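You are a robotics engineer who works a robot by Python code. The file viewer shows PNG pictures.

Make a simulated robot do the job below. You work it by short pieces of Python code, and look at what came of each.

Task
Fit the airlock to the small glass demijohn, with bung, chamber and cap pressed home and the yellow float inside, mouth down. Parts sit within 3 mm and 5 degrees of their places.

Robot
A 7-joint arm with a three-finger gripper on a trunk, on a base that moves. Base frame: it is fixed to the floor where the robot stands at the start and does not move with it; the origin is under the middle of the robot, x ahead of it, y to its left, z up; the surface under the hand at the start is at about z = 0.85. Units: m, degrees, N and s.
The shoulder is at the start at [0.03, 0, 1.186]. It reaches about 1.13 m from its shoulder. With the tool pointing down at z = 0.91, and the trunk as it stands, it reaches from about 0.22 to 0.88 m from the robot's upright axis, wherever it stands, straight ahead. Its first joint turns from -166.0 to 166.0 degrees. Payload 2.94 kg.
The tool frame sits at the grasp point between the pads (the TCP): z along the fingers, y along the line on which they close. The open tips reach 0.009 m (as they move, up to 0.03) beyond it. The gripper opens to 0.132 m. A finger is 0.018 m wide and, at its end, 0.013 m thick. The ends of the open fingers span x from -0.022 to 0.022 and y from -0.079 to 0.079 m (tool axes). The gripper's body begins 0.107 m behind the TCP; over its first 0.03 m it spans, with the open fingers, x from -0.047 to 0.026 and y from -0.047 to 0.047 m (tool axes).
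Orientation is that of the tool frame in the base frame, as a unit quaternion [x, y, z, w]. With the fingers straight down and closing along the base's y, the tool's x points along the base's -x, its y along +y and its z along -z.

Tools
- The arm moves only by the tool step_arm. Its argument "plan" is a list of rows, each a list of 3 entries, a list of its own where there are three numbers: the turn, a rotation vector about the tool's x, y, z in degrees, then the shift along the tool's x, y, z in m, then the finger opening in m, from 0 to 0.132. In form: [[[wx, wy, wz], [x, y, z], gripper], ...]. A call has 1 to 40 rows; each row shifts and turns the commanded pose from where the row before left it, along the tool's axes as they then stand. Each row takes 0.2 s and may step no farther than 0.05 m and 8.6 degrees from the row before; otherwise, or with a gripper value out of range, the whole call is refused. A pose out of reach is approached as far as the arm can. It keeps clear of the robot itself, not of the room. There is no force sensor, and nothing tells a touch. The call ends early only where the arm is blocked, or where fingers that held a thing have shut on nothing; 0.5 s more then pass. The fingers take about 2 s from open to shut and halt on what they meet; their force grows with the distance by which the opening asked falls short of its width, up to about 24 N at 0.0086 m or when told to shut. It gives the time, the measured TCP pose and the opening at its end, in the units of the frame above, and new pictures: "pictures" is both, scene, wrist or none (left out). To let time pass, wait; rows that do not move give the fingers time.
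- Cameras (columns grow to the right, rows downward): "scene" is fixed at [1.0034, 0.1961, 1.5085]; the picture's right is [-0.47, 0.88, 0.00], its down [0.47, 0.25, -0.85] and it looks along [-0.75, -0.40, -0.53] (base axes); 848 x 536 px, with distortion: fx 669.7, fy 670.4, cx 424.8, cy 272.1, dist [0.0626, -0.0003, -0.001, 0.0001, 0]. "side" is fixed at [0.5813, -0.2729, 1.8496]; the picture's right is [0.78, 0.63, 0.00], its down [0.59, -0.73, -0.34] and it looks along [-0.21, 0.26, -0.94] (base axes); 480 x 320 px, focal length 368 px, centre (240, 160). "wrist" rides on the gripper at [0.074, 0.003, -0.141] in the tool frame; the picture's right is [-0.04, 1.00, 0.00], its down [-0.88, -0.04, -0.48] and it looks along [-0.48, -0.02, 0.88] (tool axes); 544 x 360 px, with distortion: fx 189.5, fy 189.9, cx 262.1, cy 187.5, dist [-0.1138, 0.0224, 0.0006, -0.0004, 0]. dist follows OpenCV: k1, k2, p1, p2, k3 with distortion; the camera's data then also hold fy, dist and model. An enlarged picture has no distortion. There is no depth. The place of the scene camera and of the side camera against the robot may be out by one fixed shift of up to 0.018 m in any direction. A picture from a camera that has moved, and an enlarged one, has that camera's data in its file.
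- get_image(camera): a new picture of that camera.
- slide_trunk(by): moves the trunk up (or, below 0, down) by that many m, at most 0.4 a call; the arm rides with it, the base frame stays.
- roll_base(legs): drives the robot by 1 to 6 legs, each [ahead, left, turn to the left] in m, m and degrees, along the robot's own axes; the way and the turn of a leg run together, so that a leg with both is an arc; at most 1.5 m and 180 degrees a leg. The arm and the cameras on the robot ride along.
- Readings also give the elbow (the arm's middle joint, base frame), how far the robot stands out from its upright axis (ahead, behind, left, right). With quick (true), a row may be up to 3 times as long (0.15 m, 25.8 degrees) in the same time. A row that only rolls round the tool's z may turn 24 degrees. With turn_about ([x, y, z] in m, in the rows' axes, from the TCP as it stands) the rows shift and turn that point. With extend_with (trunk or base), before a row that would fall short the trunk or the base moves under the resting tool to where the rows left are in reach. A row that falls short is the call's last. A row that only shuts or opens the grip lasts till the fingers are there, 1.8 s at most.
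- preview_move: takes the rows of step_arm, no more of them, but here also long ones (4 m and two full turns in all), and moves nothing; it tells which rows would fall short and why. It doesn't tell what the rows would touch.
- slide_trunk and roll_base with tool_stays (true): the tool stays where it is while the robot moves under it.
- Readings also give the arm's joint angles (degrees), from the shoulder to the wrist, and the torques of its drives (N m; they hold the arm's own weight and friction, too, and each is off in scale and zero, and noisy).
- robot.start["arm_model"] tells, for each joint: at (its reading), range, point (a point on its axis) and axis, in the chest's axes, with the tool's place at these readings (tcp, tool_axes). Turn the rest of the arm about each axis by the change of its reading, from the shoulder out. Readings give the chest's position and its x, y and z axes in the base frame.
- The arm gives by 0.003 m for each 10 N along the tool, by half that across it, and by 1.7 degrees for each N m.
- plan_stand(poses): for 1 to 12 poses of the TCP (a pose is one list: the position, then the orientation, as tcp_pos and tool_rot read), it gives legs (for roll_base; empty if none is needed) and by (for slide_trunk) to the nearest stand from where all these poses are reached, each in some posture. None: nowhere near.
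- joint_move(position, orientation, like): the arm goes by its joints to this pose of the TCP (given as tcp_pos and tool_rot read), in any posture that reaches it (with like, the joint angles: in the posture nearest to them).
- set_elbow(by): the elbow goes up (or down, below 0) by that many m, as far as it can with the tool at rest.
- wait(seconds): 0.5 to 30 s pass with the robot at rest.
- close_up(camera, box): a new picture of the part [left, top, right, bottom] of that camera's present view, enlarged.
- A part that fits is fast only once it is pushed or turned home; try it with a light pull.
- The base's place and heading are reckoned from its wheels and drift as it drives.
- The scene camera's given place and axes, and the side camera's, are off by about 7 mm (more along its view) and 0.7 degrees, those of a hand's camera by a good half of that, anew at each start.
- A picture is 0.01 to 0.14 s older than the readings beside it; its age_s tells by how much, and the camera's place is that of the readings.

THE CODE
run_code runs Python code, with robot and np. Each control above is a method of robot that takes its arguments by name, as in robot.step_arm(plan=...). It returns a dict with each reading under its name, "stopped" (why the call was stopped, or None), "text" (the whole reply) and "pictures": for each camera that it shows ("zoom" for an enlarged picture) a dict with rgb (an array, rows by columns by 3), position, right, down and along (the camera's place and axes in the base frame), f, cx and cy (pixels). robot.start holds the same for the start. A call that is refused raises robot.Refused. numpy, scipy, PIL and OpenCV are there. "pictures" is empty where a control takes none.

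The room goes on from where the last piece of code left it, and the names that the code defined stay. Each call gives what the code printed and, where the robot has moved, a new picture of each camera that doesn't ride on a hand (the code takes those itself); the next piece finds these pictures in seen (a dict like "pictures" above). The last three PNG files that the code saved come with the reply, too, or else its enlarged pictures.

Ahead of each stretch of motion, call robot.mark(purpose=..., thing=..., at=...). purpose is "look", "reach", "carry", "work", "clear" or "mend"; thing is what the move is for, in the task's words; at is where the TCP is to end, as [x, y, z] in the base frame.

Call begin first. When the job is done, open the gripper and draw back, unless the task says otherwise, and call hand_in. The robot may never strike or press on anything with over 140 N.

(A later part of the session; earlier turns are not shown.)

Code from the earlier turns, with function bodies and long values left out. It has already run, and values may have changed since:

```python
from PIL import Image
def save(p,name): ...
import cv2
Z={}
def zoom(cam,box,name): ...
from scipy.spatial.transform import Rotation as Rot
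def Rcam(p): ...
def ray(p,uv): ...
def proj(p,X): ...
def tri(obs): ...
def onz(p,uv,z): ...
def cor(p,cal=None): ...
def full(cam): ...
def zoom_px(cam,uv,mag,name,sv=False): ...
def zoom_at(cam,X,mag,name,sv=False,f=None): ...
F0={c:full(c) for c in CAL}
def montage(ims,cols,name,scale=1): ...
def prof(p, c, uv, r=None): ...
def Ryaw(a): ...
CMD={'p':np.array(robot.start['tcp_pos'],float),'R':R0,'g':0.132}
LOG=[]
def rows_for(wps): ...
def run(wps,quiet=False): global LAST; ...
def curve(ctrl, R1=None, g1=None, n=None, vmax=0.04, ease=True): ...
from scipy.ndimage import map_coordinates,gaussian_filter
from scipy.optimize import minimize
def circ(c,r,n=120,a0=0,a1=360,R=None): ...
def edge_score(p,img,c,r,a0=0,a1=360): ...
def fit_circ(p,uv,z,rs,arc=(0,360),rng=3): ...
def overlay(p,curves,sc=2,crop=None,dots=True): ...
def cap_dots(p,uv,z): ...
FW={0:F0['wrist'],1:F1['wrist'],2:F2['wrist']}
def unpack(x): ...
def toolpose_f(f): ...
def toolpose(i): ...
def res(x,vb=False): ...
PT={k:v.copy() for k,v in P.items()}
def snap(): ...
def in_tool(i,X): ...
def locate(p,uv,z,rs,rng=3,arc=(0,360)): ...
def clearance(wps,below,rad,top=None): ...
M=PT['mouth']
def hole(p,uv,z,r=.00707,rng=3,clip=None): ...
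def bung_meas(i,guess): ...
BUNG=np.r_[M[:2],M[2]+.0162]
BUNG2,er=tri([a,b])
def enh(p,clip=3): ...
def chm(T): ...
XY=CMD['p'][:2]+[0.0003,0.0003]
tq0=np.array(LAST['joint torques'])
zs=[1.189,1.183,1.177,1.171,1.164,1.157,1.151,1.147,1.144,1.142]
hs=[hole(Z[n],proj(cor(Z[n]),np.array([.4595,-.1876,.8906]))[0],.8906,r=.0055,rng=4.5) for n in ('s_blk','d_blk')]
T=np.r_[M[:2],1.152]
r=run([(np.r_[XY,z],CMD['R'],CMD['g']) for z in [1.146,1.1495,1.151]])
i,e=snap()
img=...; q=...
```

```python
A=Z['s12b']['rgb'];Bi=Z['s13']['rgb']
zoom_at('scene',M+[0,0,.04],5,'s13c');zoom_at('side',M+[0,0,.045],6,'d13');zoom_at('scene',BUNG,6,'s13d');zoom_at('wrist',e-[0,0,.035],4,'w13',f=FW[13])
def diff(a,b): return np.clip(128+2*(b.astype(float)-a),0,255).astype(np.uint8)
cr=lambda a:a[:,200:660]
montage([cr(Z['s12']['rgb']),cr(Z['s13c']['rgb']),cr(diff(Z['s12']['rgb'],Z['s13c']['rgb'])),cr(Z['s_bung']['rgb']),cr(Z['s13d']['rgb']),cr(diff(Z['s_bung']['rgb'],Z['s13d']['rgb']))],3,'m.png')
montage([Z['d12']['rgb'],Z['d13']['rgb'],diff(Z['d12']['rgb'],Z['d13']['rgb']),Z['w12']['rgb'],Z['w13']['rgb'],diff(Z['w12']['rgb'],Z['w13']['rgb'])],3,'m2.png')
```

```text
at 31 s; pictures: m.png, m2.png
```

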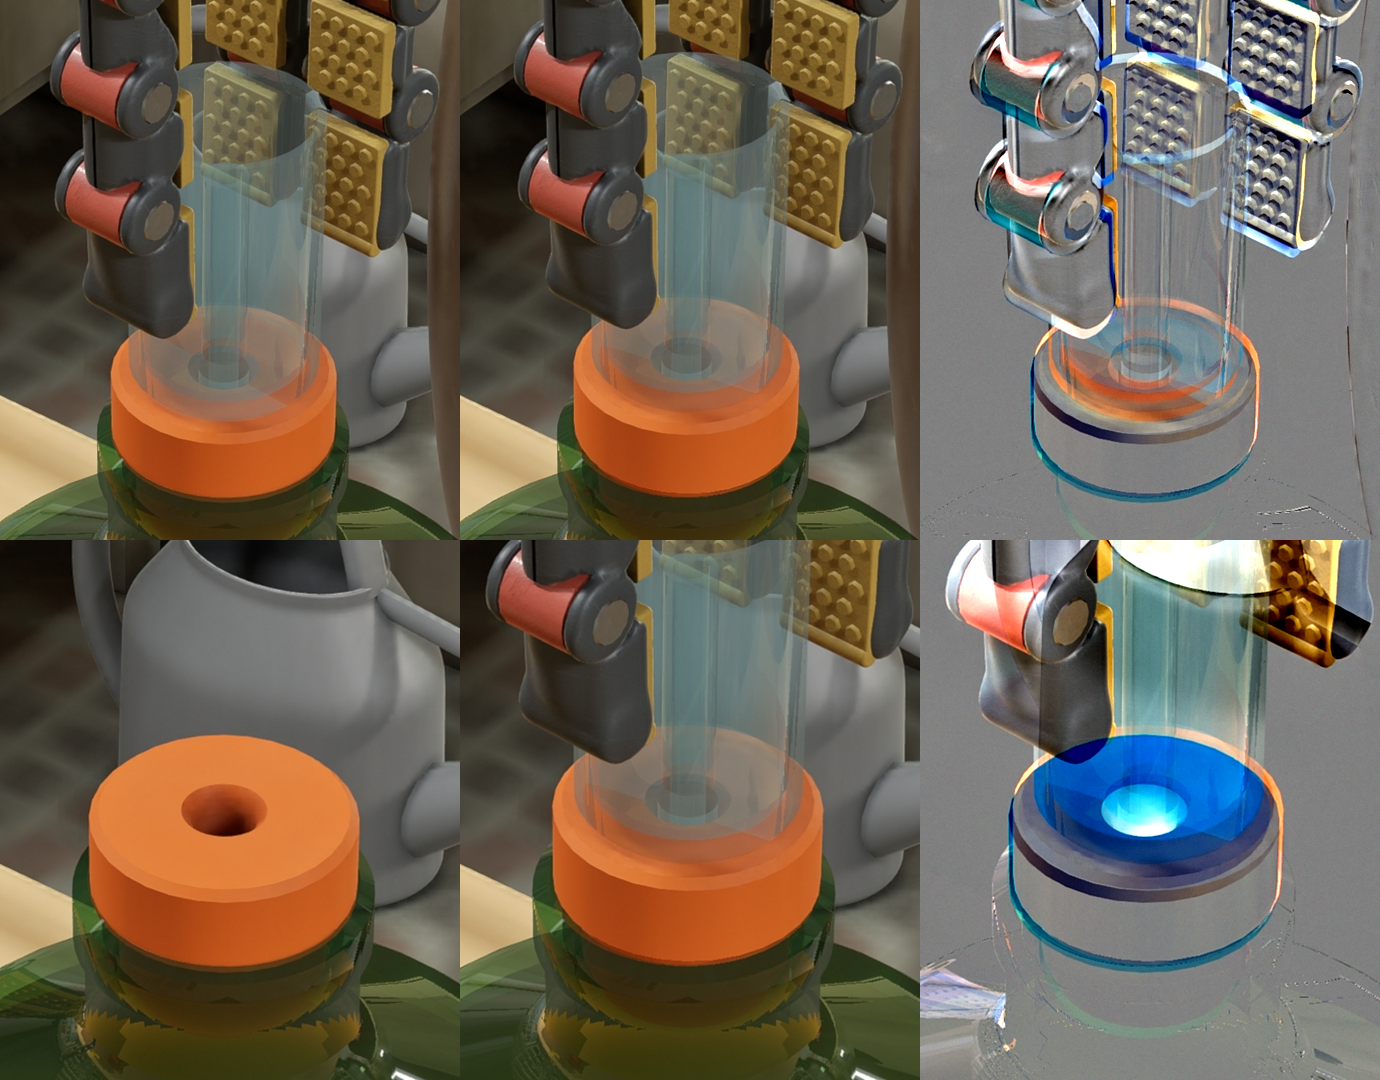

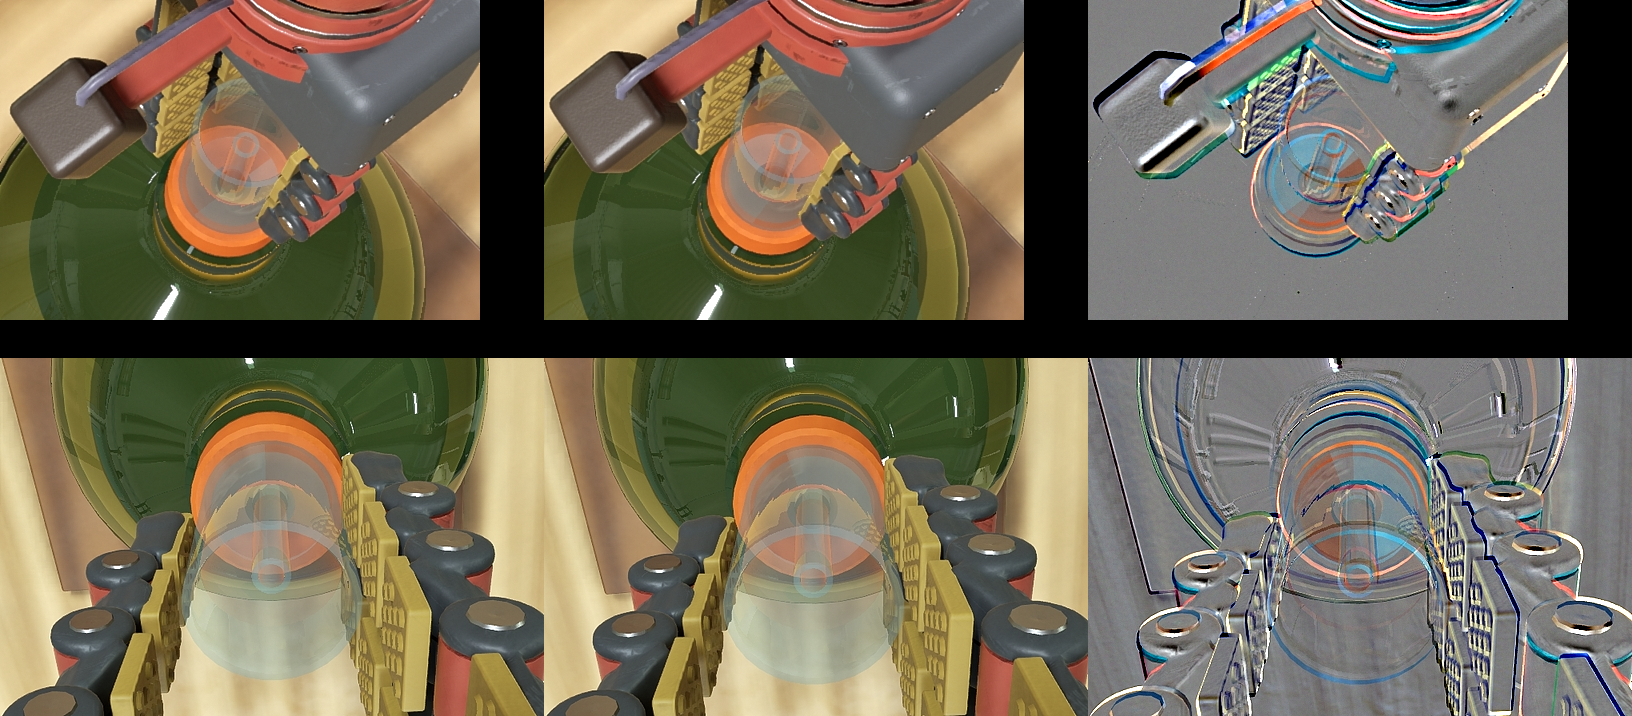

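```python
for c_,r_ in LOG: print(r_['time'],np.round(c_['p'],4),r_['tcp_pos'],r_['joint angles'],r_['robot x, y, heading'],r_['chest position'],r_['chest axes'][2],r_['trunk travel left (down, up)'])
def edge_pts(q,X,X2,rng=7):
    img=gaussian_filter(q['rgb'].astype(float),(.8,.8,0));u=proj(q,X);t=proj(q,X2)-u;t/=np.linalg.norm(t,axis=1)[:,None];n=np.stack([t[:,1],-t[:,0]],1)
    s=np.arange(-rng,rng+.01,.25);W=u[:,None]+s[None,:,None]*n[:,None]
    v=np.stack([map_coordinates(img[...,k],[W[...,1],W[...,0]],order=1,mode='nearest') for k in range(3)],-1)
    g=np.linalg.norm(v[:,4:]-v[:,:-4],axis=2);return s[2:-2][g.argmax(1)],g.max(1)
up=lambda a,b,s:cv2.resize(a[b[1]:b[3],b[0]:b[2]],None,fx=s,fy=s,interpolation=cv2.INTER_CUBIC)
montage([up(enh(Z[n])['rgb'],(260,290,600,540),2.5) for n in ('s12b','s13')]+[up(enh(Z[n])['rgb'],(180,40,360,173),4.7) for n in ('w12','w13')],2,'m.png')
```

```text
3.2 [ 0.474 -0.135  1.205] [0.4727, -0.1354, 1.206] [17.2, -4.7, 16.7, 103.8, 0.1, 64.1, -67.4] [0.0013, 0.0002, -0.2] [0.0031, 0.0005, 1.1861] [0.003, 0.0001, 1.0] [-0.25, 0.29]
6.4 [ 0.463 -0.255  1.   ] [0.4608, -0.2564, 1.0018] [30.9, 8.5, 28.0, 103.4, 0.1, 40.0, -107.0] [0.0013, 0.0002, -0.2] [0.0043, -0.0009, 1.1859] [0.0036, -0.001, 1.0] [-0.25, 0.29]
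8.1 [ 0.4712 -0.2562  0.9143] [0.4703, -0.257, 0.9144] [30.2, 16.2, 32.3, 100.4, -0.3, 31.0, -106.0] [0.0013, 0.0002, -0.2] [0.0048, -0.001, 1.1859] [0.004, -0.0011, 1.0] [-0.25, 0.29]
9.2 [ 0.4712 -0.2562  0.9143] [0.4716, -0.256, 0.9154] [30.4, 16.1, 32.3, 100.4, 0.2, 31.0, -106.6] [0.0013, 0.0002, -0.2] [0.0048, -0.001, 1.1859] [0.004, -0.0011, 1.0] [-0.25, 0.29]
13.4 [ 0.5234 -0.0395  1.142 ] [0.5246, -0.0393, 1.1426] [4.7, 0.5, 21.0, 101.5, 0.1, 56.9, -80.9] [0.0013, 0.0002, -0.2] [0.0056, 0.0009, 1.1853] [0.0037, 0.0006, 1.0] [-0.25, 0.29]
15.2 [ 0.523  -0.0401  1.1035] [0.5244, -0.0392, 1.1098] [4.9, 1.7, 22.9, 102.4, 0.2, 52.8, -80.9] [0.0013, 0.0002, -0.2] [0.003, 0.0009, 1.1849] [0.0023, 0.0012, 1.0] [-0.25, 0.29]
15.9 [ 0.523  -0.0401  1.1005] [0.5236, -0.0403, 1.109] [4.8, 1.9, 23.0, 102.3, 0.1, 52.7, -80.6] [0.0013, 0.0002, -0.2] [0.0022, 0.0019, 1.1838] [0.0016, 0.001, 1.0] [-0.25, 0.29]
16.7 [ 0.523  -0.0401  1.1105] [0.5236, -0.0403, 1.1089] [4.8, 1.4, 23.1, 102.7, 0.1, 52.6, -80.7] [0.0013, 0.0002, -0.2] [0.0053, 0.0006, 1.1851] [0.0043, 0.0007, 1.0] [-0.25, 0.29]
17.7 [ 0.523  -0.0401  1.1105] [0.5258, -0.0407, 1.1101] [4.8, 1.5, 22.9, 102.5, 0.0, 53.0, -80.7] [0.0013, 0.0002, -0.2] [0.0048, 0.0006, 1.1853] [0.004, 0.0006, 1.0] [-0.25, 0.29]
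21.7 [ 0.4595 -0.1876  0.948 ] [0.4585, -0.1881, 0.9482] [23.8, 7.8, 33.8, 106.4, 0.0, 31.8, -99.8] [0.0013, 0.0002, -0.2] [0.0041, -0.0007, 1.185] [0.0037, -0.0005, 1.0] [-0.25, 0.29]
23.0 [ 0.4604 -0.1874  0.948 ] [0.461, -0.1884, 0.9485] [23.7, 8.1, 33.7, 106.1, 0.0, 32.1, -99.7] [0.0013, 0.0002, -0.2] [0.0041, -0.0007, 1.185] [0.0037, -0.0005, 1.0] [-0.25, 0.29]
27.4 [ 0.5224 -0.0395  1.192 ] [0.5227, -0.0413, 1.1915] [4.9, -1.4, 19.0, 99.0, 0.1, 63.4, -80.8] [0.0013, 0.0002, -0.2] [0.0038, 0.0007, 1.1848] [0.0036, 0.0006, 1.0] [-0.25, 0.29]
29.5 [ 0.5227 -0.0392  1.142 ] [0.5243, -0.0393, 1.1497] [4.7, -0.3, 21.6, 100.7, 0.0, 57.7, -80.7] [0.0013, 0.0002, -0.2] [0.0032, 0.0004, 1.186] [0.003, 0.0007, 1.0] [-0.25, 0.29]
30.5 [ 0.5227 -0.0392  1.151 ] [0.5216, -0.0383, 1.1504] [4.7, -0.9, 21.6, 101.1, 0.0, 57.7, -80.7] [0.0013, 0.0002, -0.2] [0.0045, 0.0006, 1.1845] [0.004, 0.0007, 1.0] [-0.25, 0.29]
at 31 s; pictures: m.png
```

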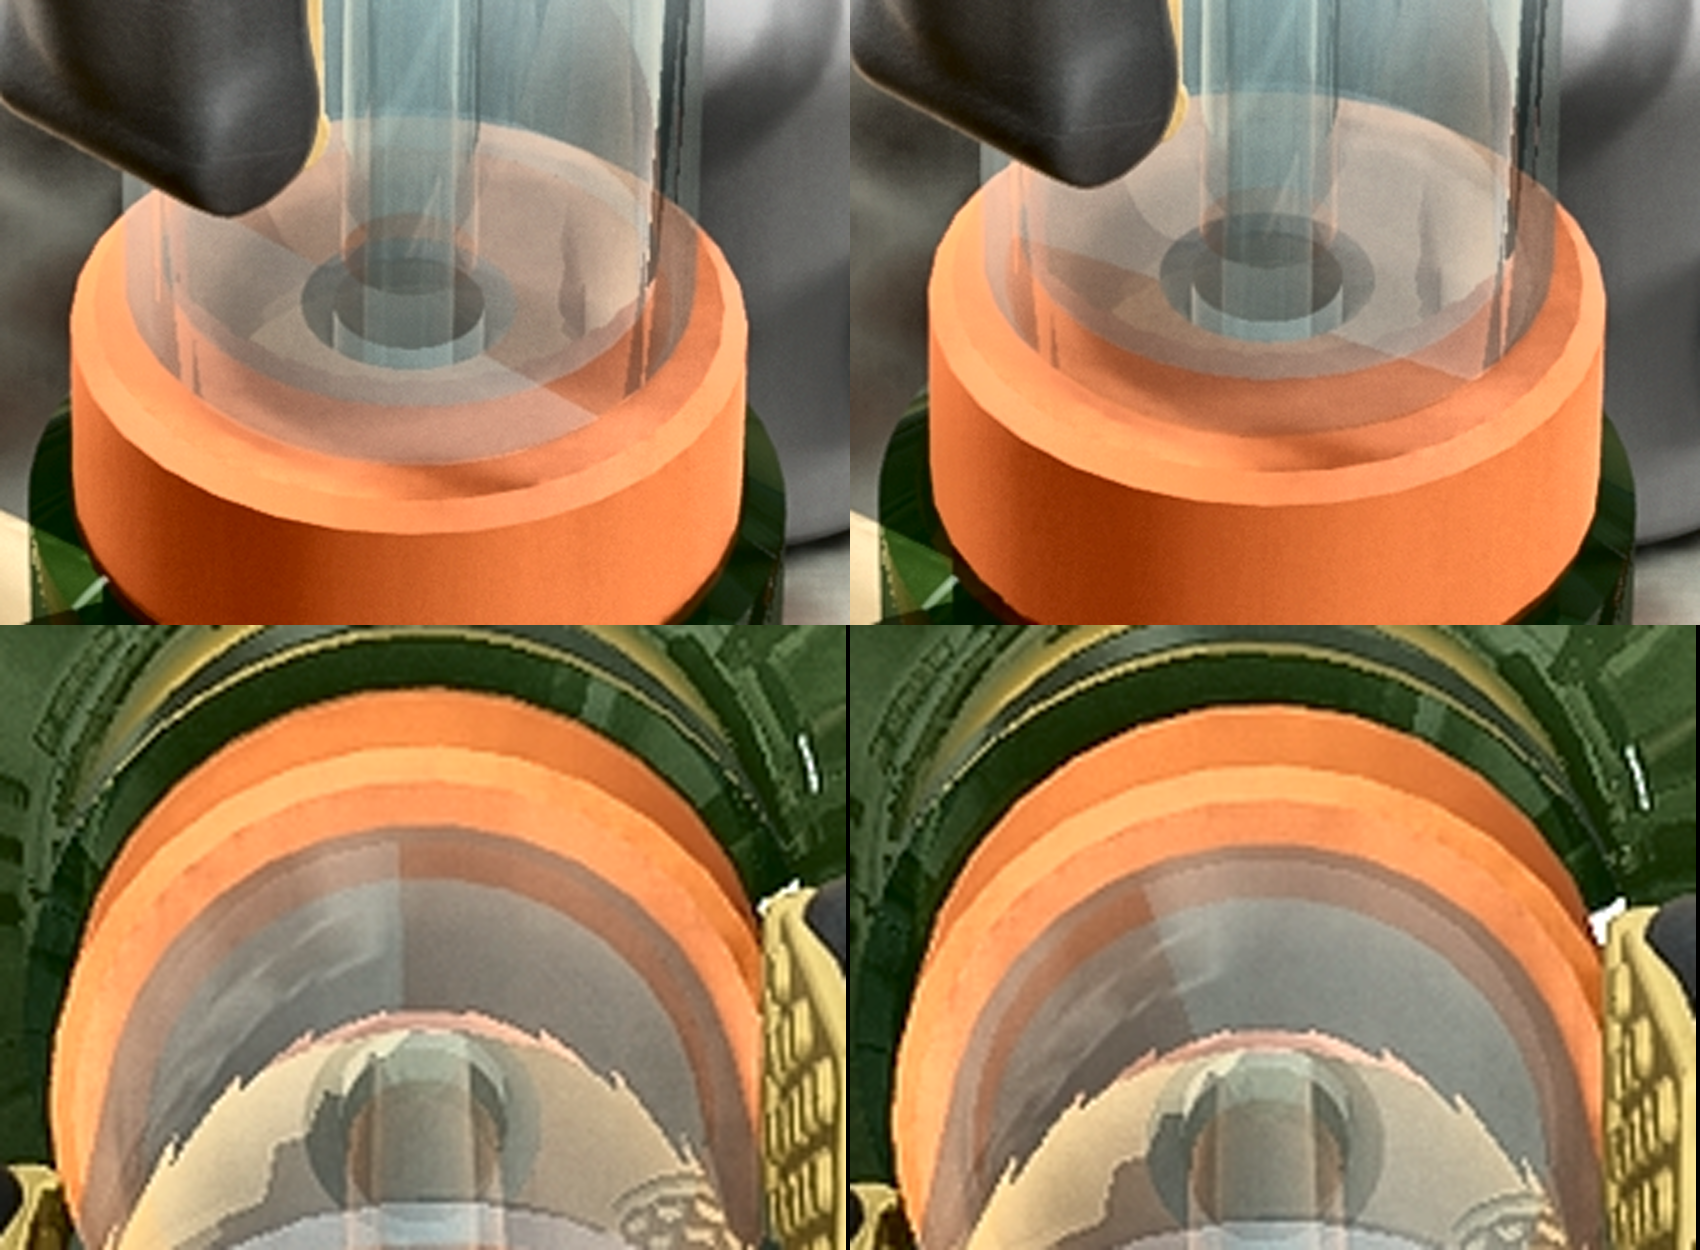

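```python
robot.mark(purpose='mend',thing='bung and chamber',at=[XY[0]+.001,XY[1],1.174])
X1=XY+[0.001,0]
r=run([(np.r_[X1,z],CMD['R'],CMD['g']) for z in [1.154,1.161,1.169,1.174]]);i,e=snap()
def views(i,e):
    zoom_at('wrist',e-[0,0,.035],4,f'w{i}',True,f=FW[i]);zoom_at('scene',M+[0,0,.04],5,f's{i}',True,f=F0['scene']);zoom_at('side',M+[0,0,.045],6,f'd{i}',True,f=F0['side'])
views(i,e)
```

```text
t 31.9 stopped None tcp [0.5234, -0.0395, 1.1741] err mm [-0.3 -0.3  0.1] rot err [-0.05  0.25 -0.13] gap 0.0367 
  tq [0.06, -18.57, -18.64, -12.7, -0.05, 0.12, -0.03]
pose 14 cam-tcp [ 0.5238 -0.0396  1.1738] mean [ 0.5236 -0.0396  1.1739] vs cmd mm [-0.  -0.3 -0.1] rot [-0.2   0.17 -0.14]
at 32 s; pictures: scene, side, w14.png, s14.png, d14.png
```

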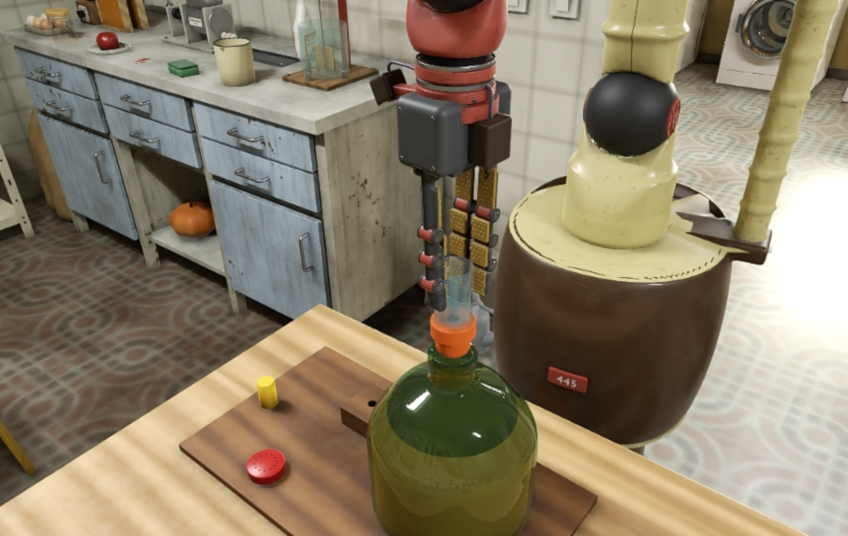

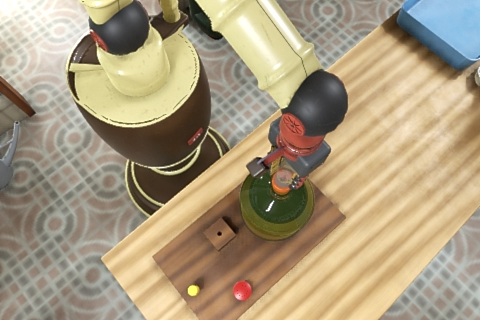

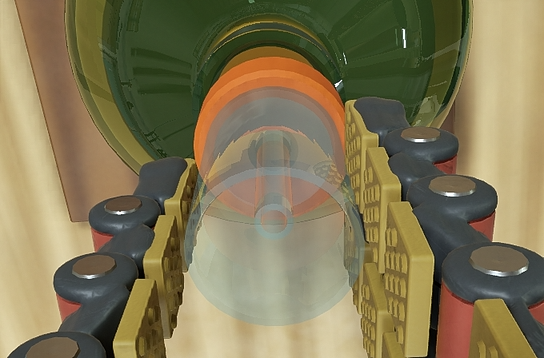

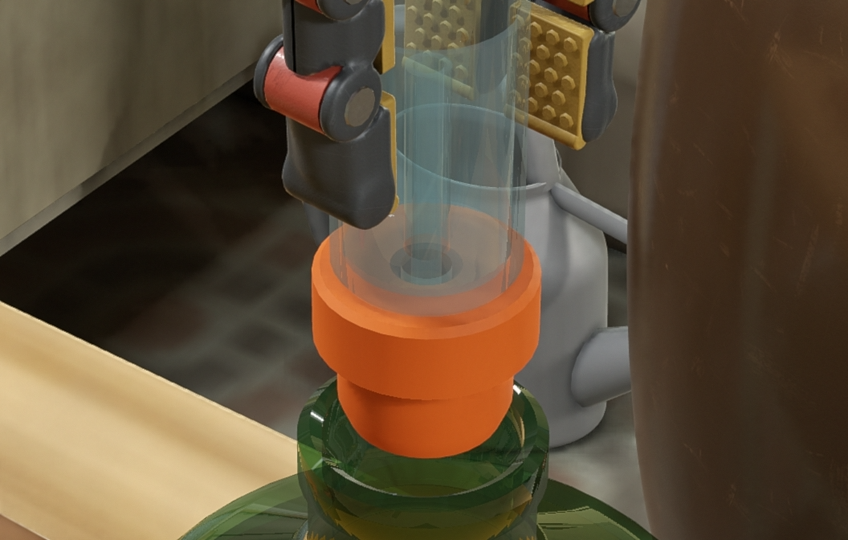

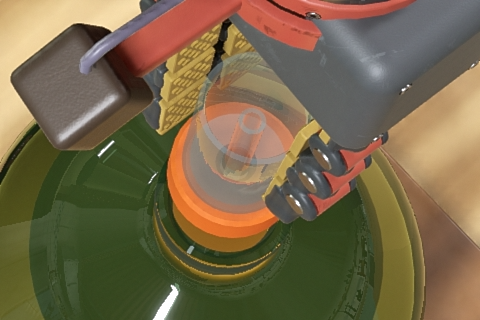

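```python
MODEL=[(.0211,0),(.0225,-.0014),(.0225,-.016),(.00707,0),(.01895,.06),(.01695,.06),(.004,.0467)]
def pose_fit(pics,X0,model=MODEL,tries=14,tilt=True):
    qs=[cor(p) for p in pics];out=[]
    def mk(sig):
        Gs=[]
        for q in qs:
            im=q['rgb'].astype(float);Gs.append((gaussian_filter(im,(sig,sig,0),order=(0,1,0)),gaussian_filter(im,(sig,sig,0),order=(1,0,0))))
        L=np.concatenate([circ([0,0,z],r,int(r*9000)) for r,z in model]);L2=np.concatenate([circ([0,0,z],r,int(r*9000),.1,360.1) for r,z in model])
        def cost(x):
            R=Rot.from_rotvec(np.radians([x[3],x[4],0]) if tilt else [0,0,0]);c=X0+x[:3]*1e-3;s=0
            for q,(gx,gy) in zip(qs,Gs):
                u=proj(q,c+R.apply(L));t=proj(q,c+R.apply(L2))-u;t/=np.linalg.norm(t,axis=1)[:,None]
                f=lambda g:np.stack([map_coordinates(g[...,k],[u[:,1],u[:,0]],order=1) for k in range(3)],1)
                s+=np.mean(np.sqrt(np.minimum(np.linalg.norm(f(gx)*t[:,1:2]-f(gy)*t[:,0:1],axis=1),40)+.5))
            return -s
        return cost
    c1,c2=mk(1.6),mk(.8);rs=np.random.RandomState(0)
    for k in range(tries):
        x=rs.randn(5)*(.6 if k else 0)
        for c,d in ((c1,.5),(c2,.15)): o=minimize(c,x,method='Nelder-Mead',options=dict(initial_simplex=np.r_[[x],x+np.eye(5)*d],xatol=.01,fatol=1e-4));x=o.x
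        out.append((o.fun,x))
    out.sort(key=lambda a:a[0])
    for f,x in out[:2]: print('  fit',round(f,3),X0+x[:3]*1e-3,'off axis mm',((X0+x[:3]*1e-3)[:2]-BUNG2[:2])*1000,'tilt',x[3:].round(2))
    return X0+out[0][1][:3]*1e-3,out[0][1][3:]
zoom_at('scene',M+[0,0,.062],5,'s14b')
print('12');pose_fit([Z['s12'],Z['d12']],BUNG2,tries=6)
print('13');pose_fit([Z['s13c'],Z['d13']],BUNG2+[-.001,0,.0018],tries=6)
print('14');B14,t14=pose_fit([Z['s14b'],Z['d14']],BUNG2+[0,0,.026],tries=6)
```

```text
12
  fit -6.512 [ 0.5234 -0.0395  1.0921] off axis mm [-0.0536  0.0775] tilt [-0.19 -0.29]
  fit -6.512 [ 0.5234 -0.0395  1.0921] off axis mm [-0.0554  0.076 ] tilt [-0.19 -0.28]
13
  fit -6.613 [ 0.5224 -0.0394  1.0937] off axis mm [-1.0049  0.1885] tilt [-0.18 -0.41]
  fit -6.613 [ 0.5224 -0.0394  1.0937] off axis mm [-1.0071  0.1879] tilt [-0.18 -0.42]
14
  fit -6.437 [ 0.5223 -0.0397  1.1166] off axis mm [-1.1406 -0.037 ] tilt [-0.14  0.07]
  fit -6.437 [ 0.5223 -0.0397  1.1166] off axis mm [-1.1422 -0.0373] tilt [-0.14  0.07]
at 32 s; pictures: 164_zoom.png
```

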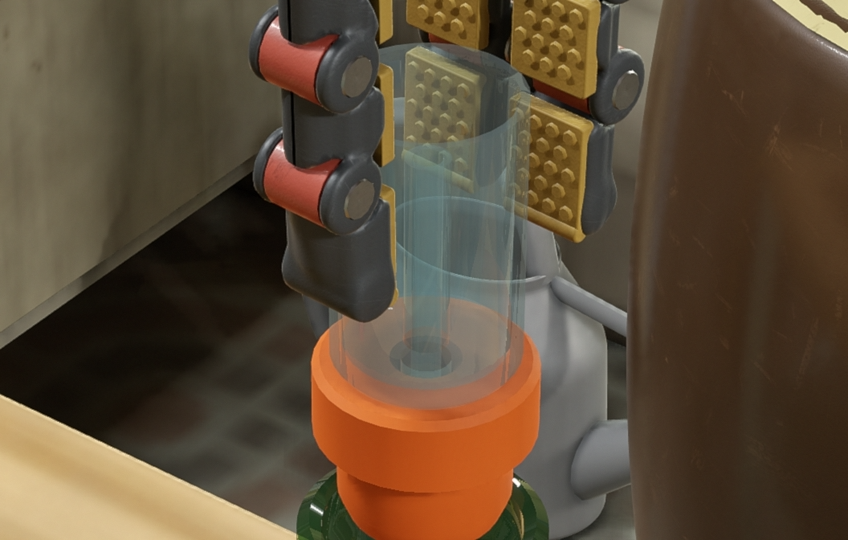

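```python
X2=X1+[0.0009,0.0000]
tq0=np.array(LAST['joint torques'])
robot.mark(purpose='mend',thing='bung and chamber',at=[X2[0],X2[1],1.1494])
r=run([(np.r_[X2,z],CMD['R'],CMD['g']) for z in [1.172,1.166,1.160,1.156]]);i,e=snap();print(np.array(r['joint torques'])-tq0)
views(i,e);Bp,tp_=pose_fit([Z[f's{i}'],Z[f'd{i}']],BUNG2+[0,0,.0066],tries=6)
```

```text
t 33.2 stopped None tcp [0.524, -0.0394, 1.1571] err mm [-0.6 -0.2  1.1] rot err [-0.05  0.25 -0.13] gap 0.0367 
  tq [0.42, -19.73, -18.5, -12.4, 0.08, 0.0, -0.09]
pose 15 cam-tcp [ 0.5235 -0.0395  1.1551] mean [ 0.5237 -0.0395  1.1561] vs cmd mm [-0.8 -0.3  0.1] rot [-0.1   0.11 -0.05]
[ 0.36 -1.16  0.14  0.3   0.13 -0.12 -0.06]
  fit -6.501 [ 0.5232 -0.0389  1.0989] off axis mm [-0.284   0.7236] tilt [-0.14  0.04]
  fit -6.501 [ 0.5232 -0.0389  1.0989] off axis mm [-0.2851  0.7255] tilt [-0.14  0.04]
at 33 s; pictures: scene, side, w15.png, s15.png, d15.png
```

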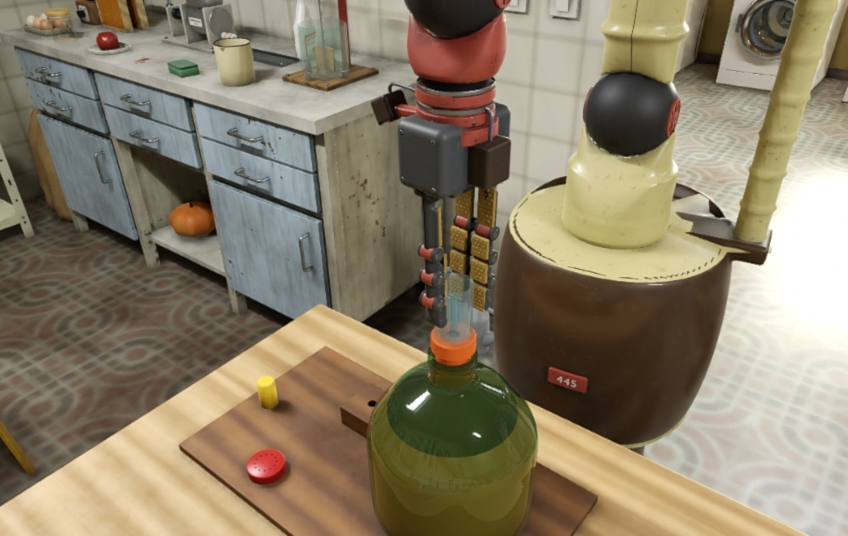

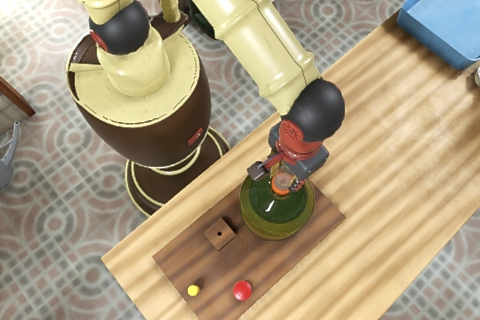

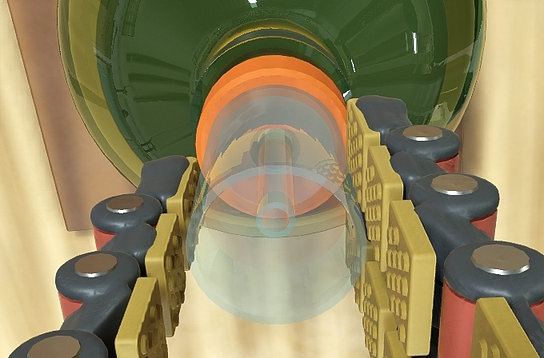

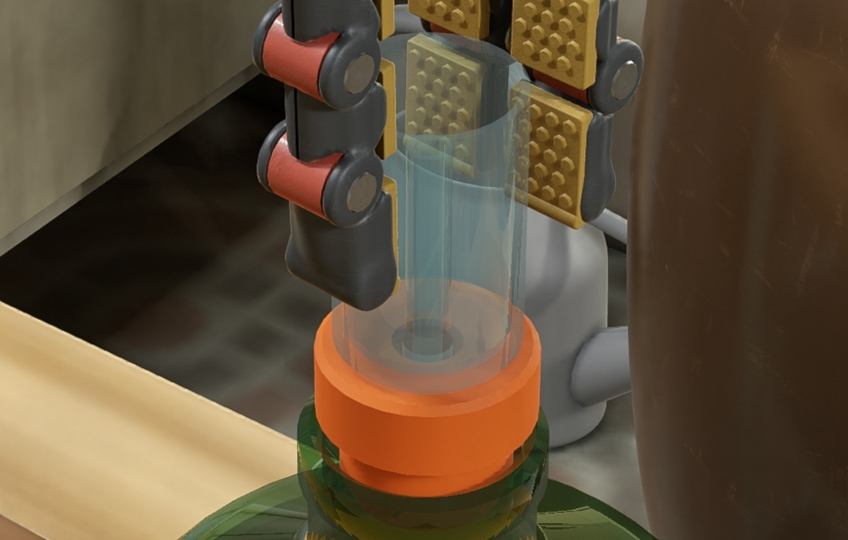

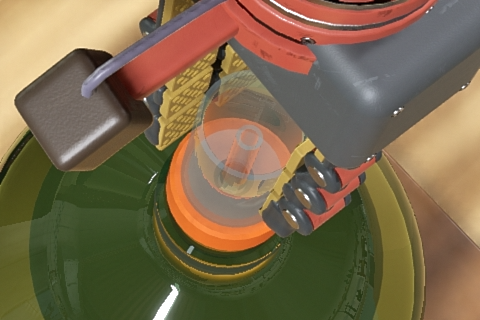

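```python
X3=X2+[0.0003,-0.0005]
tq0=np.array([0.15,-19.3,-18.5,-12.5,0,0.05,-0.04])
robot.mark(purpose='work',thing='bung and chamber',at=[X3[0],X3[1],1.149])
r=run([(np.r_[X3,z],CMD['R'],CMD['g']) for z in [1.154,1.1515,1.149,1.1465,1.144,1.1425]]);i,e=snap();print(np.array(r['joint torques'])-tq0)
views(i,e);Bp,tp_=pose_fit([Z[f's{i}'],Z[f'd{i}']],BUNG2,tries=6)
```

```text
t 34.5 stopped None tcp [0.5244, -0.0395, 1.1493] err mm [-0.5  0.2  6.8] rot err [ 0.02  0.16 -0.13] gap 0.0367 
  tq [0.0, -12.31, -12.66, -8.31, 0.25, -0.72, -0.07]
pose 16 cam-tcp [ 0.5261 -0.0394  1.1491] mean [ 0.5253 -0.0395  1.1492] vs cmd mm [0.4 0.3 6.7] rot [-0.15  0.07 -0.21]
[-0.15  6.99  5.84  4.19  0.25 -0.77 -0.03]
  fit -6.477 [ 0.5235 -0.0395  1.0921] off axis mm [0.0266 0.1036] tilt [-0.2  -0.01]
  fit -6.477 [ 0.5235 -0.0395  1.0921] off axis mm [0.0285 0.1049] tilt [-0.2  -0.01]
at 35 s; pictures: scene, side, w16.png, s16.png, d16.png
```

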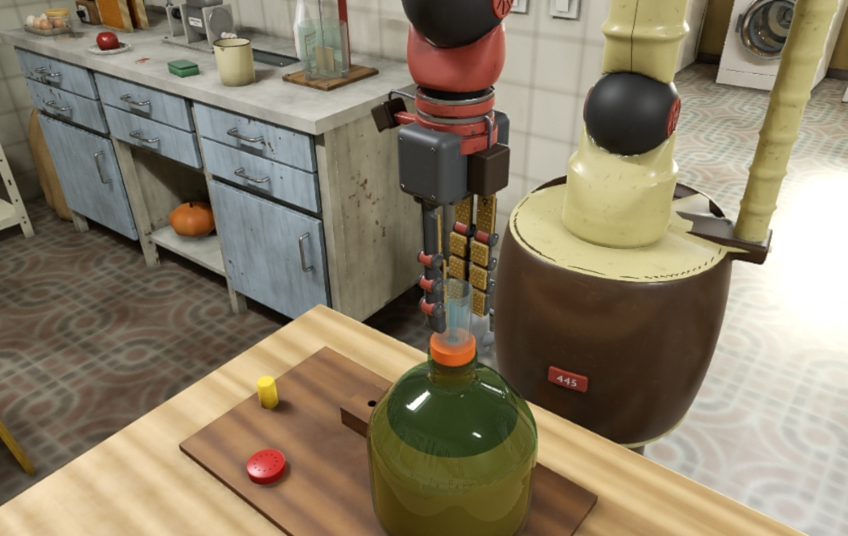

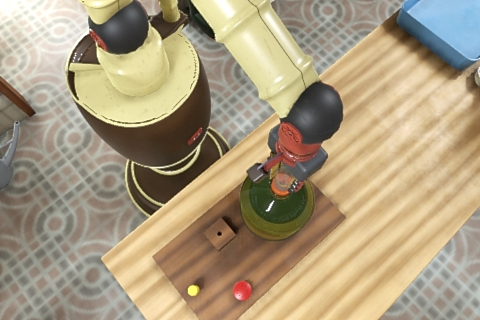

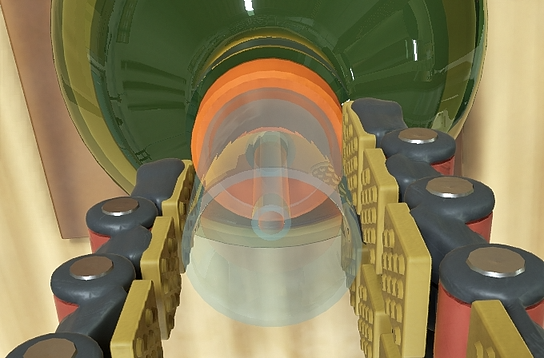

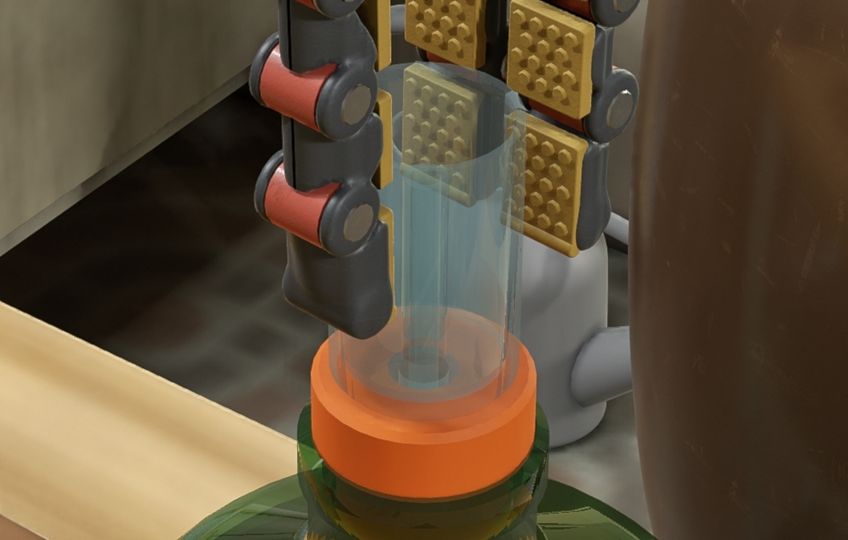

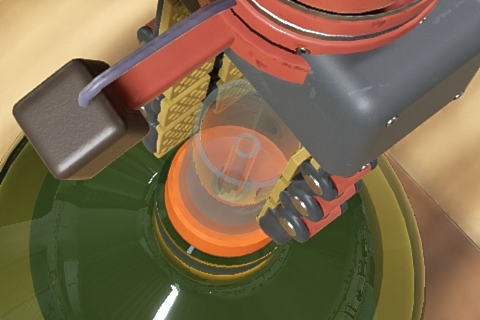

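```python
r=run([(np.r_[X3,z],CMD['R'],CMD['g']) for z in [1.145,1.1475,1.1495,1.1508]]);i,e=snap();print(np.array(r['joint torques'])-tq0)
views(i,e);Bp,tp_=pose_fit([Z[f's{i}'],Z[f'd{i}']],BUNG2+[0,0,.0005],tries=8)
```

```text
t 35.5 stopped None tcp [0.5245, -0.0396, 1.1494] err mm [-0.4  0.1 -1.4] rot err [-0.05  0.25 -0.13] gap 0.0367 
  tq [-0.34, -20.2, -20.43, -13.65, 0.09, 0.05, -0.02]
pose 17 cam-tcp [ 0.5262 -0.0395  1.1492] mean [ 0.5253 -0.0395  1.1493] vs cmd mm [ 0.5  0.2 -1.5] rot [-0.12  0.13 -0.2 ]
[-0.49 -0.9  -1.93 -1.15  0.09  0.    0.02]
  fit -6.498 [ 0.5235 -0.0395  1.0922] off axis mm [0.0198 0.0788] tilt [-0.1  -0.01]
  fit -6.498 [ 0.5235 -0.0395  1.0922] off axis mm [0.0222 0.0779] tilt [-0.11 -0.01]
at 36 s; pictures: scene, side, w17.png, s17.png, d17.png
```

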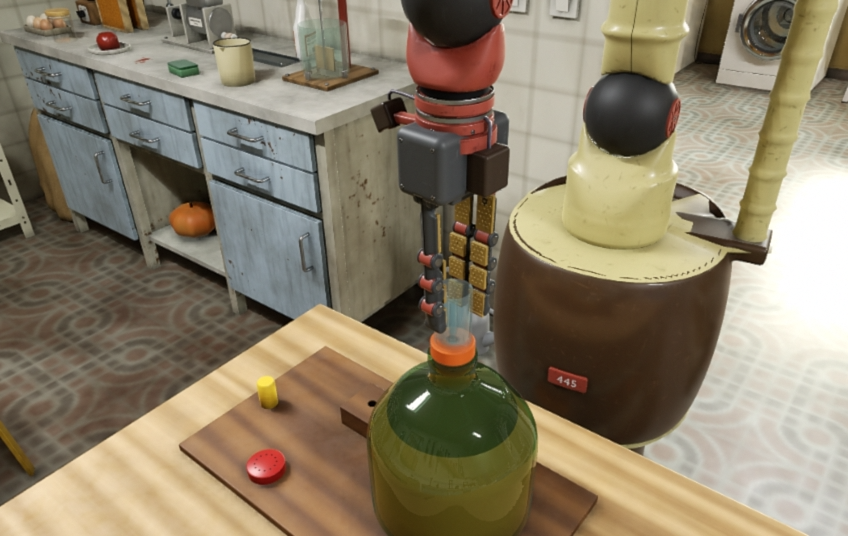

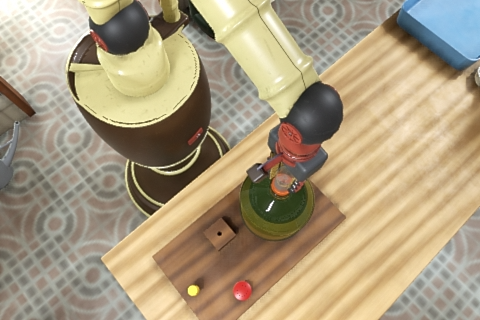

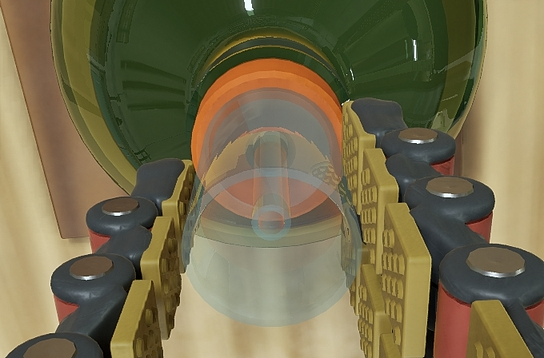

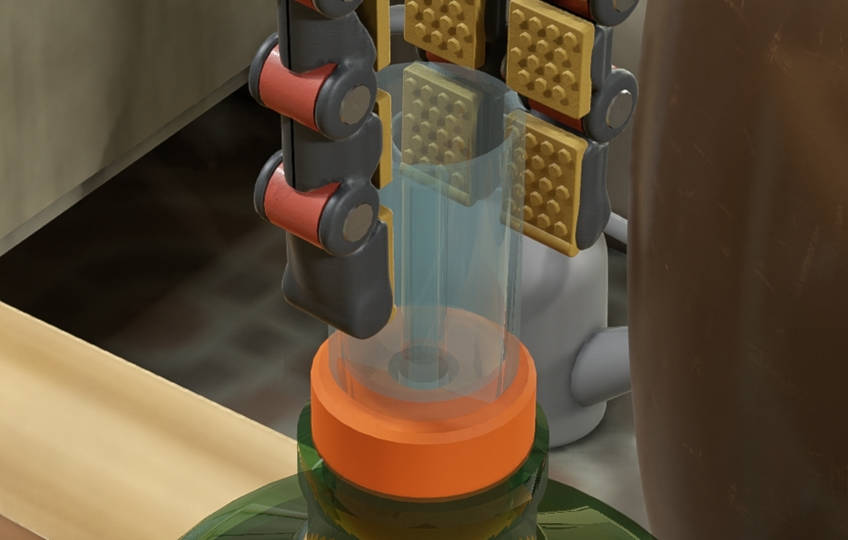

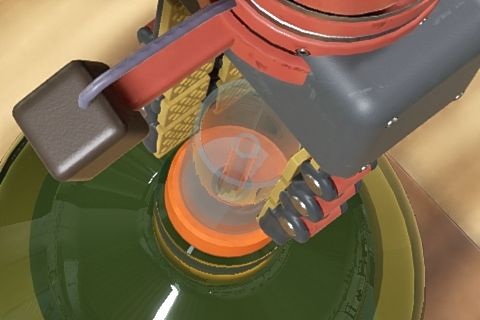

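```python
robot.mark(purpose='clear',thing='chamber',at=[X3[0],X3[1],1.19])
p_=np.r_[X3,1.1497]
r=run([(p_,CMD['R'],0.033),(p_,CMD['R'],0.056)])
Fl=PT['float'];G=np.r_[Fl[:2]+[.0006,0],0.9235]
w=curve([np.r_[X3,1.24],[.505,-.13,1.24],np.r_[G[:2],1.17],np.r_[G[:2],1.06],G],vmax=.045)
n=len(w);w=[(p,R,float(np.interp(j,[5,n-4],[.056,.040]))) for j,(p,R,g) in enumerate(w)]
print(clearance(w,.03,.03,top=1.152))
robot.mark(purpose='reach',thing='yellow float',at=G.tolist())
r=run(w);i,e=snap()
zoom_at('wrist',Fl,5,f'w{i}',True,f=FW[i]);zoom_at('scene',Fl,6,f's{i}',True)
p=dict(Z[f'w{i}']);p['rgb']=np.repeat(p['rgb'][...,2:3],3,2)
c,s,c3=locate(p,proj(cor(p),Fl)[0],Fl[2],[.0105],rng=9);print(in_tool(i,c),s,in_tool(i,c3))
zoom_at('scene',M+[0,0,.04],5,'s_ch',True);zoom_at('side',M+[0,0,.045],6,'d_ch')
Bp,tp_=pose_fit([Z['s_ch'],Z['d_ch']],BUNG2,tries=4)
```

```text
t 36.6 stopped None tcp [0.5241, -0.0392, 1.1507] err mm [-0.8  0.5  1. ] rot err [-0.05  0.25 -0.06] gap 0.0558 
  tq [0.49, -19.42, -18.29, -12.09, 0.03, 0.04, -0.05]
[[ 0.5249 -0.0397  1.1497  0.0003]
 [ 0.5248 -0.0398  1.1543  0.0003]
 [ 0.5245 -0.0414  1.1673  0.0007]
 [ 0.5232 -0.0489  1.1862  0.0042]
 [ 0.5201 -0.0691  1.2031  0.0211]
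 [ 0.5161 -0.1001  1.2099  0.0284]
 [ 0.5122 -0.1361  1.207   0.0482]
 [ 0.5086 -0.174   1.1963  0.0806]
 [ 0.5054 -0.2118  1.1789  0.1172]
 [ 0.5029 -0.2473  1.1552  0.1408]
 [ 0.5009 -0.2782  1.1258  0.1456]
 [ 0.4995 -0.3023  1.0918  0.1474]
 [ 0.4987 -0.3184  1.0557  0.1522]
 [ 0.4982 -0.3274  1.0205  0.159 ]
 [ 0.4981 -0.3315  0.9885  0.1631]
 [ 0.498  -0.3329  0.9617  0.1644]
 [ 0.498  -0.3332  0.9412  0.1648]
 [ 0.498  -0.3332  0.9281  0.1648]
 [ 0.498  -0.3332  0.9235  0.1648]]
t 40.7 stopped None tcp [0.4982, -0.3356, 0.9233] err mm [ 0.2 -2.4 -0.2] rot err [0.27 0.21 0.03] gap 0.0418 
  tq [-0.15, -28.21, -20.5, -9.51, -0.08, -0.07, 0.0]
pose 18 cam-tcp [ 0.4994 -0.3337  0.9221] mean [ 0.4988 -0.3346  0.9227] vs cmd mm [ 0.8 -1.4 -0.8] rot [0.2  0.14 0.04]
[-0.0008  0.0004  0.0215] 0.9837992470484529 [-0.002   0.0004  0.0241]
  fit -7.341 [ 0.5234 -0.0396  1.092 ] off axis mm [-0.0487  0.0627] tilt [-0.07 -0.04]
  fit -7.341 [ 0.5234 -0.0396  1.092 ] off axis mm [-0.0497  0.0642] tilt [-0.07 -0.04]
at 41 s; pictures: scene, side, w18.png, s18.png, s_ch.png
```

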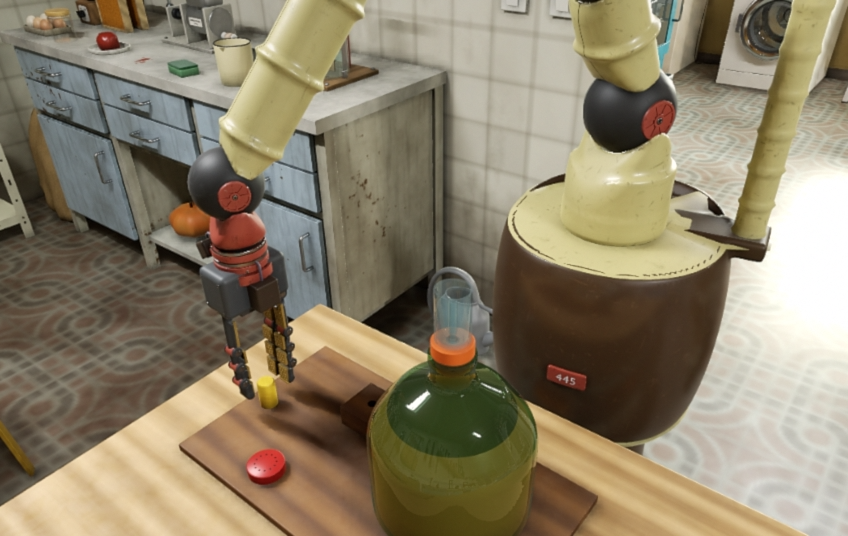

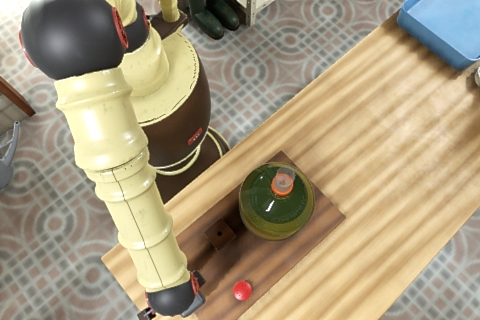

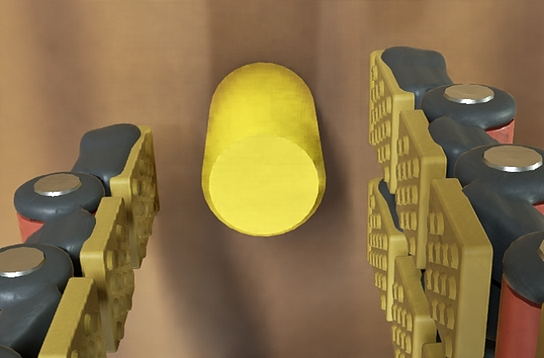

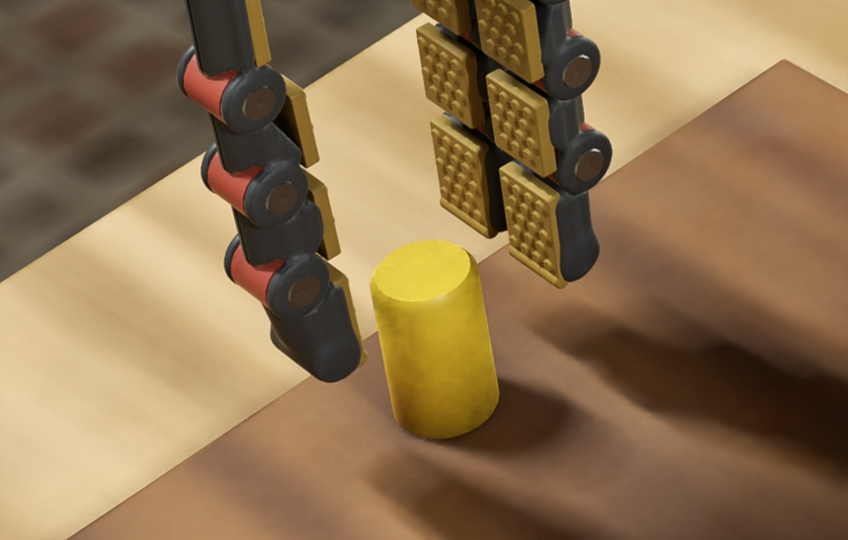

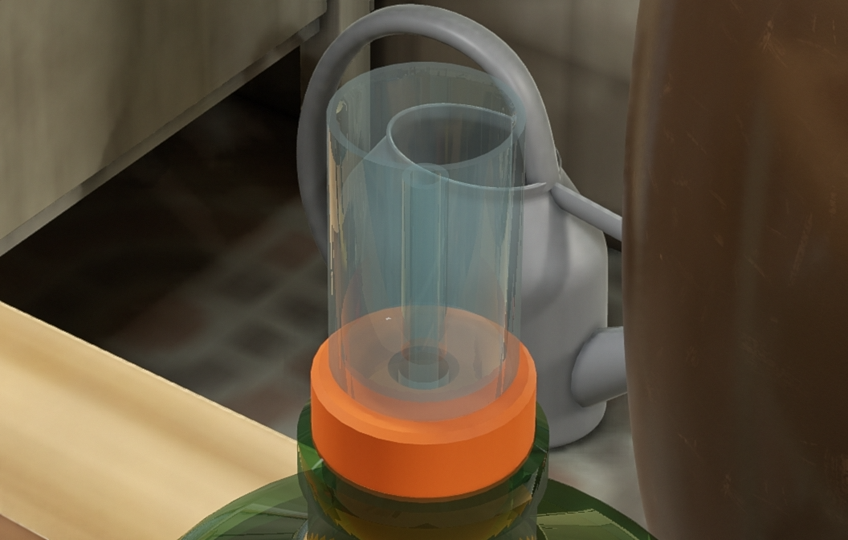

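```python
G=CMD['p']+[0.0002,0.001,0]
r=run([(G,CMD['R'],0.034),(G,CMD['R'],0.018)]);i,e=snap()
zoom_at('wrist',Fl,5,f'w{i}',f=FW[i]);zoom_at('scene',Fl,6,f's{i}')
if 0.0200<r['finger_gap']<0.025:
    robot.mark(purpose='carry',thing='yellow float',at=[M[0],M[1],1.183])
    H=np.r_[M[0]+.0008,M[1]-.0002,1.222]
    w=curve([np.r_[G[:2],1.17],[.505,-.25,1.30],np.r_[H[:2],1.29],H],vmax=.042)
    cl=clearance(w,.063,.014,top=1.152);print(cl[-7:])
    if cl[:-2,3].min()>.012:
        r=run(w);i,e=snap()
        zoom_at('wrist',e-[0,0,.045],5,f'w{i}',True,f=FW[i]);zoom_at('scene',e-[0,0,.05],5,f's{i}',True);zoom_at('side',e-[0,0,.05],6,f'd{i}',True)
```

```text
t 42.5 stopped None tcp [0.4979, -0.3322, 0.9243] err mm [-0.3  0.   0.8] rot err [-0.16  0.02 -0.06] gap 0.0228 
  tq [0.55, -28.19, -20.37, -9.44, 0.09, 0.09, -0.06]
pose 19 cam-tcp [ 0.4989 -0.332   0.9231] mean [ 0.4984 -0.3321  0.9237] vs cmd mm [0.2 0.1 0.2] rot [-0.23  0.09 -0.03]
[[ 0.5153 -0.1378  1.2627  0.0756]
 [ 0.5182 -0.1054  1.2641  0.0556]
 [ 0.5207 -0.0773  1.2593  0.0443]
 [ 0.5227 -0.056   1.2494  0.0344]
 [ 0.5238 -0.0437  1.2366  0.0216]
 [ 0.5241 -0.04    1.226   0.011 ]
 [ 0.5242 -0.0397  1.222   0.007 ]]
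t 47.4 stopped None tcp [0.5246, -0.0399, 1.2223] err mm [ 0.4 -0.2  0.3] rot err [-0.23  0.11 -0.06] gap 0.0228 
  tq [-0.22, -18.89, -18.03, -12.78, -0.07, -0.05, -0.02]
pose 20 cam-tcp [ 0.5251 -0.039   1.2222] mean [ 0.5249 -0.0394  1.2223] vs cmd mm [0.7 0.3 0.3] rot [-0.26  0.13 -0.08]
at 47 s; pictures: scene, side, w20.png, s20.png, d20.png
```

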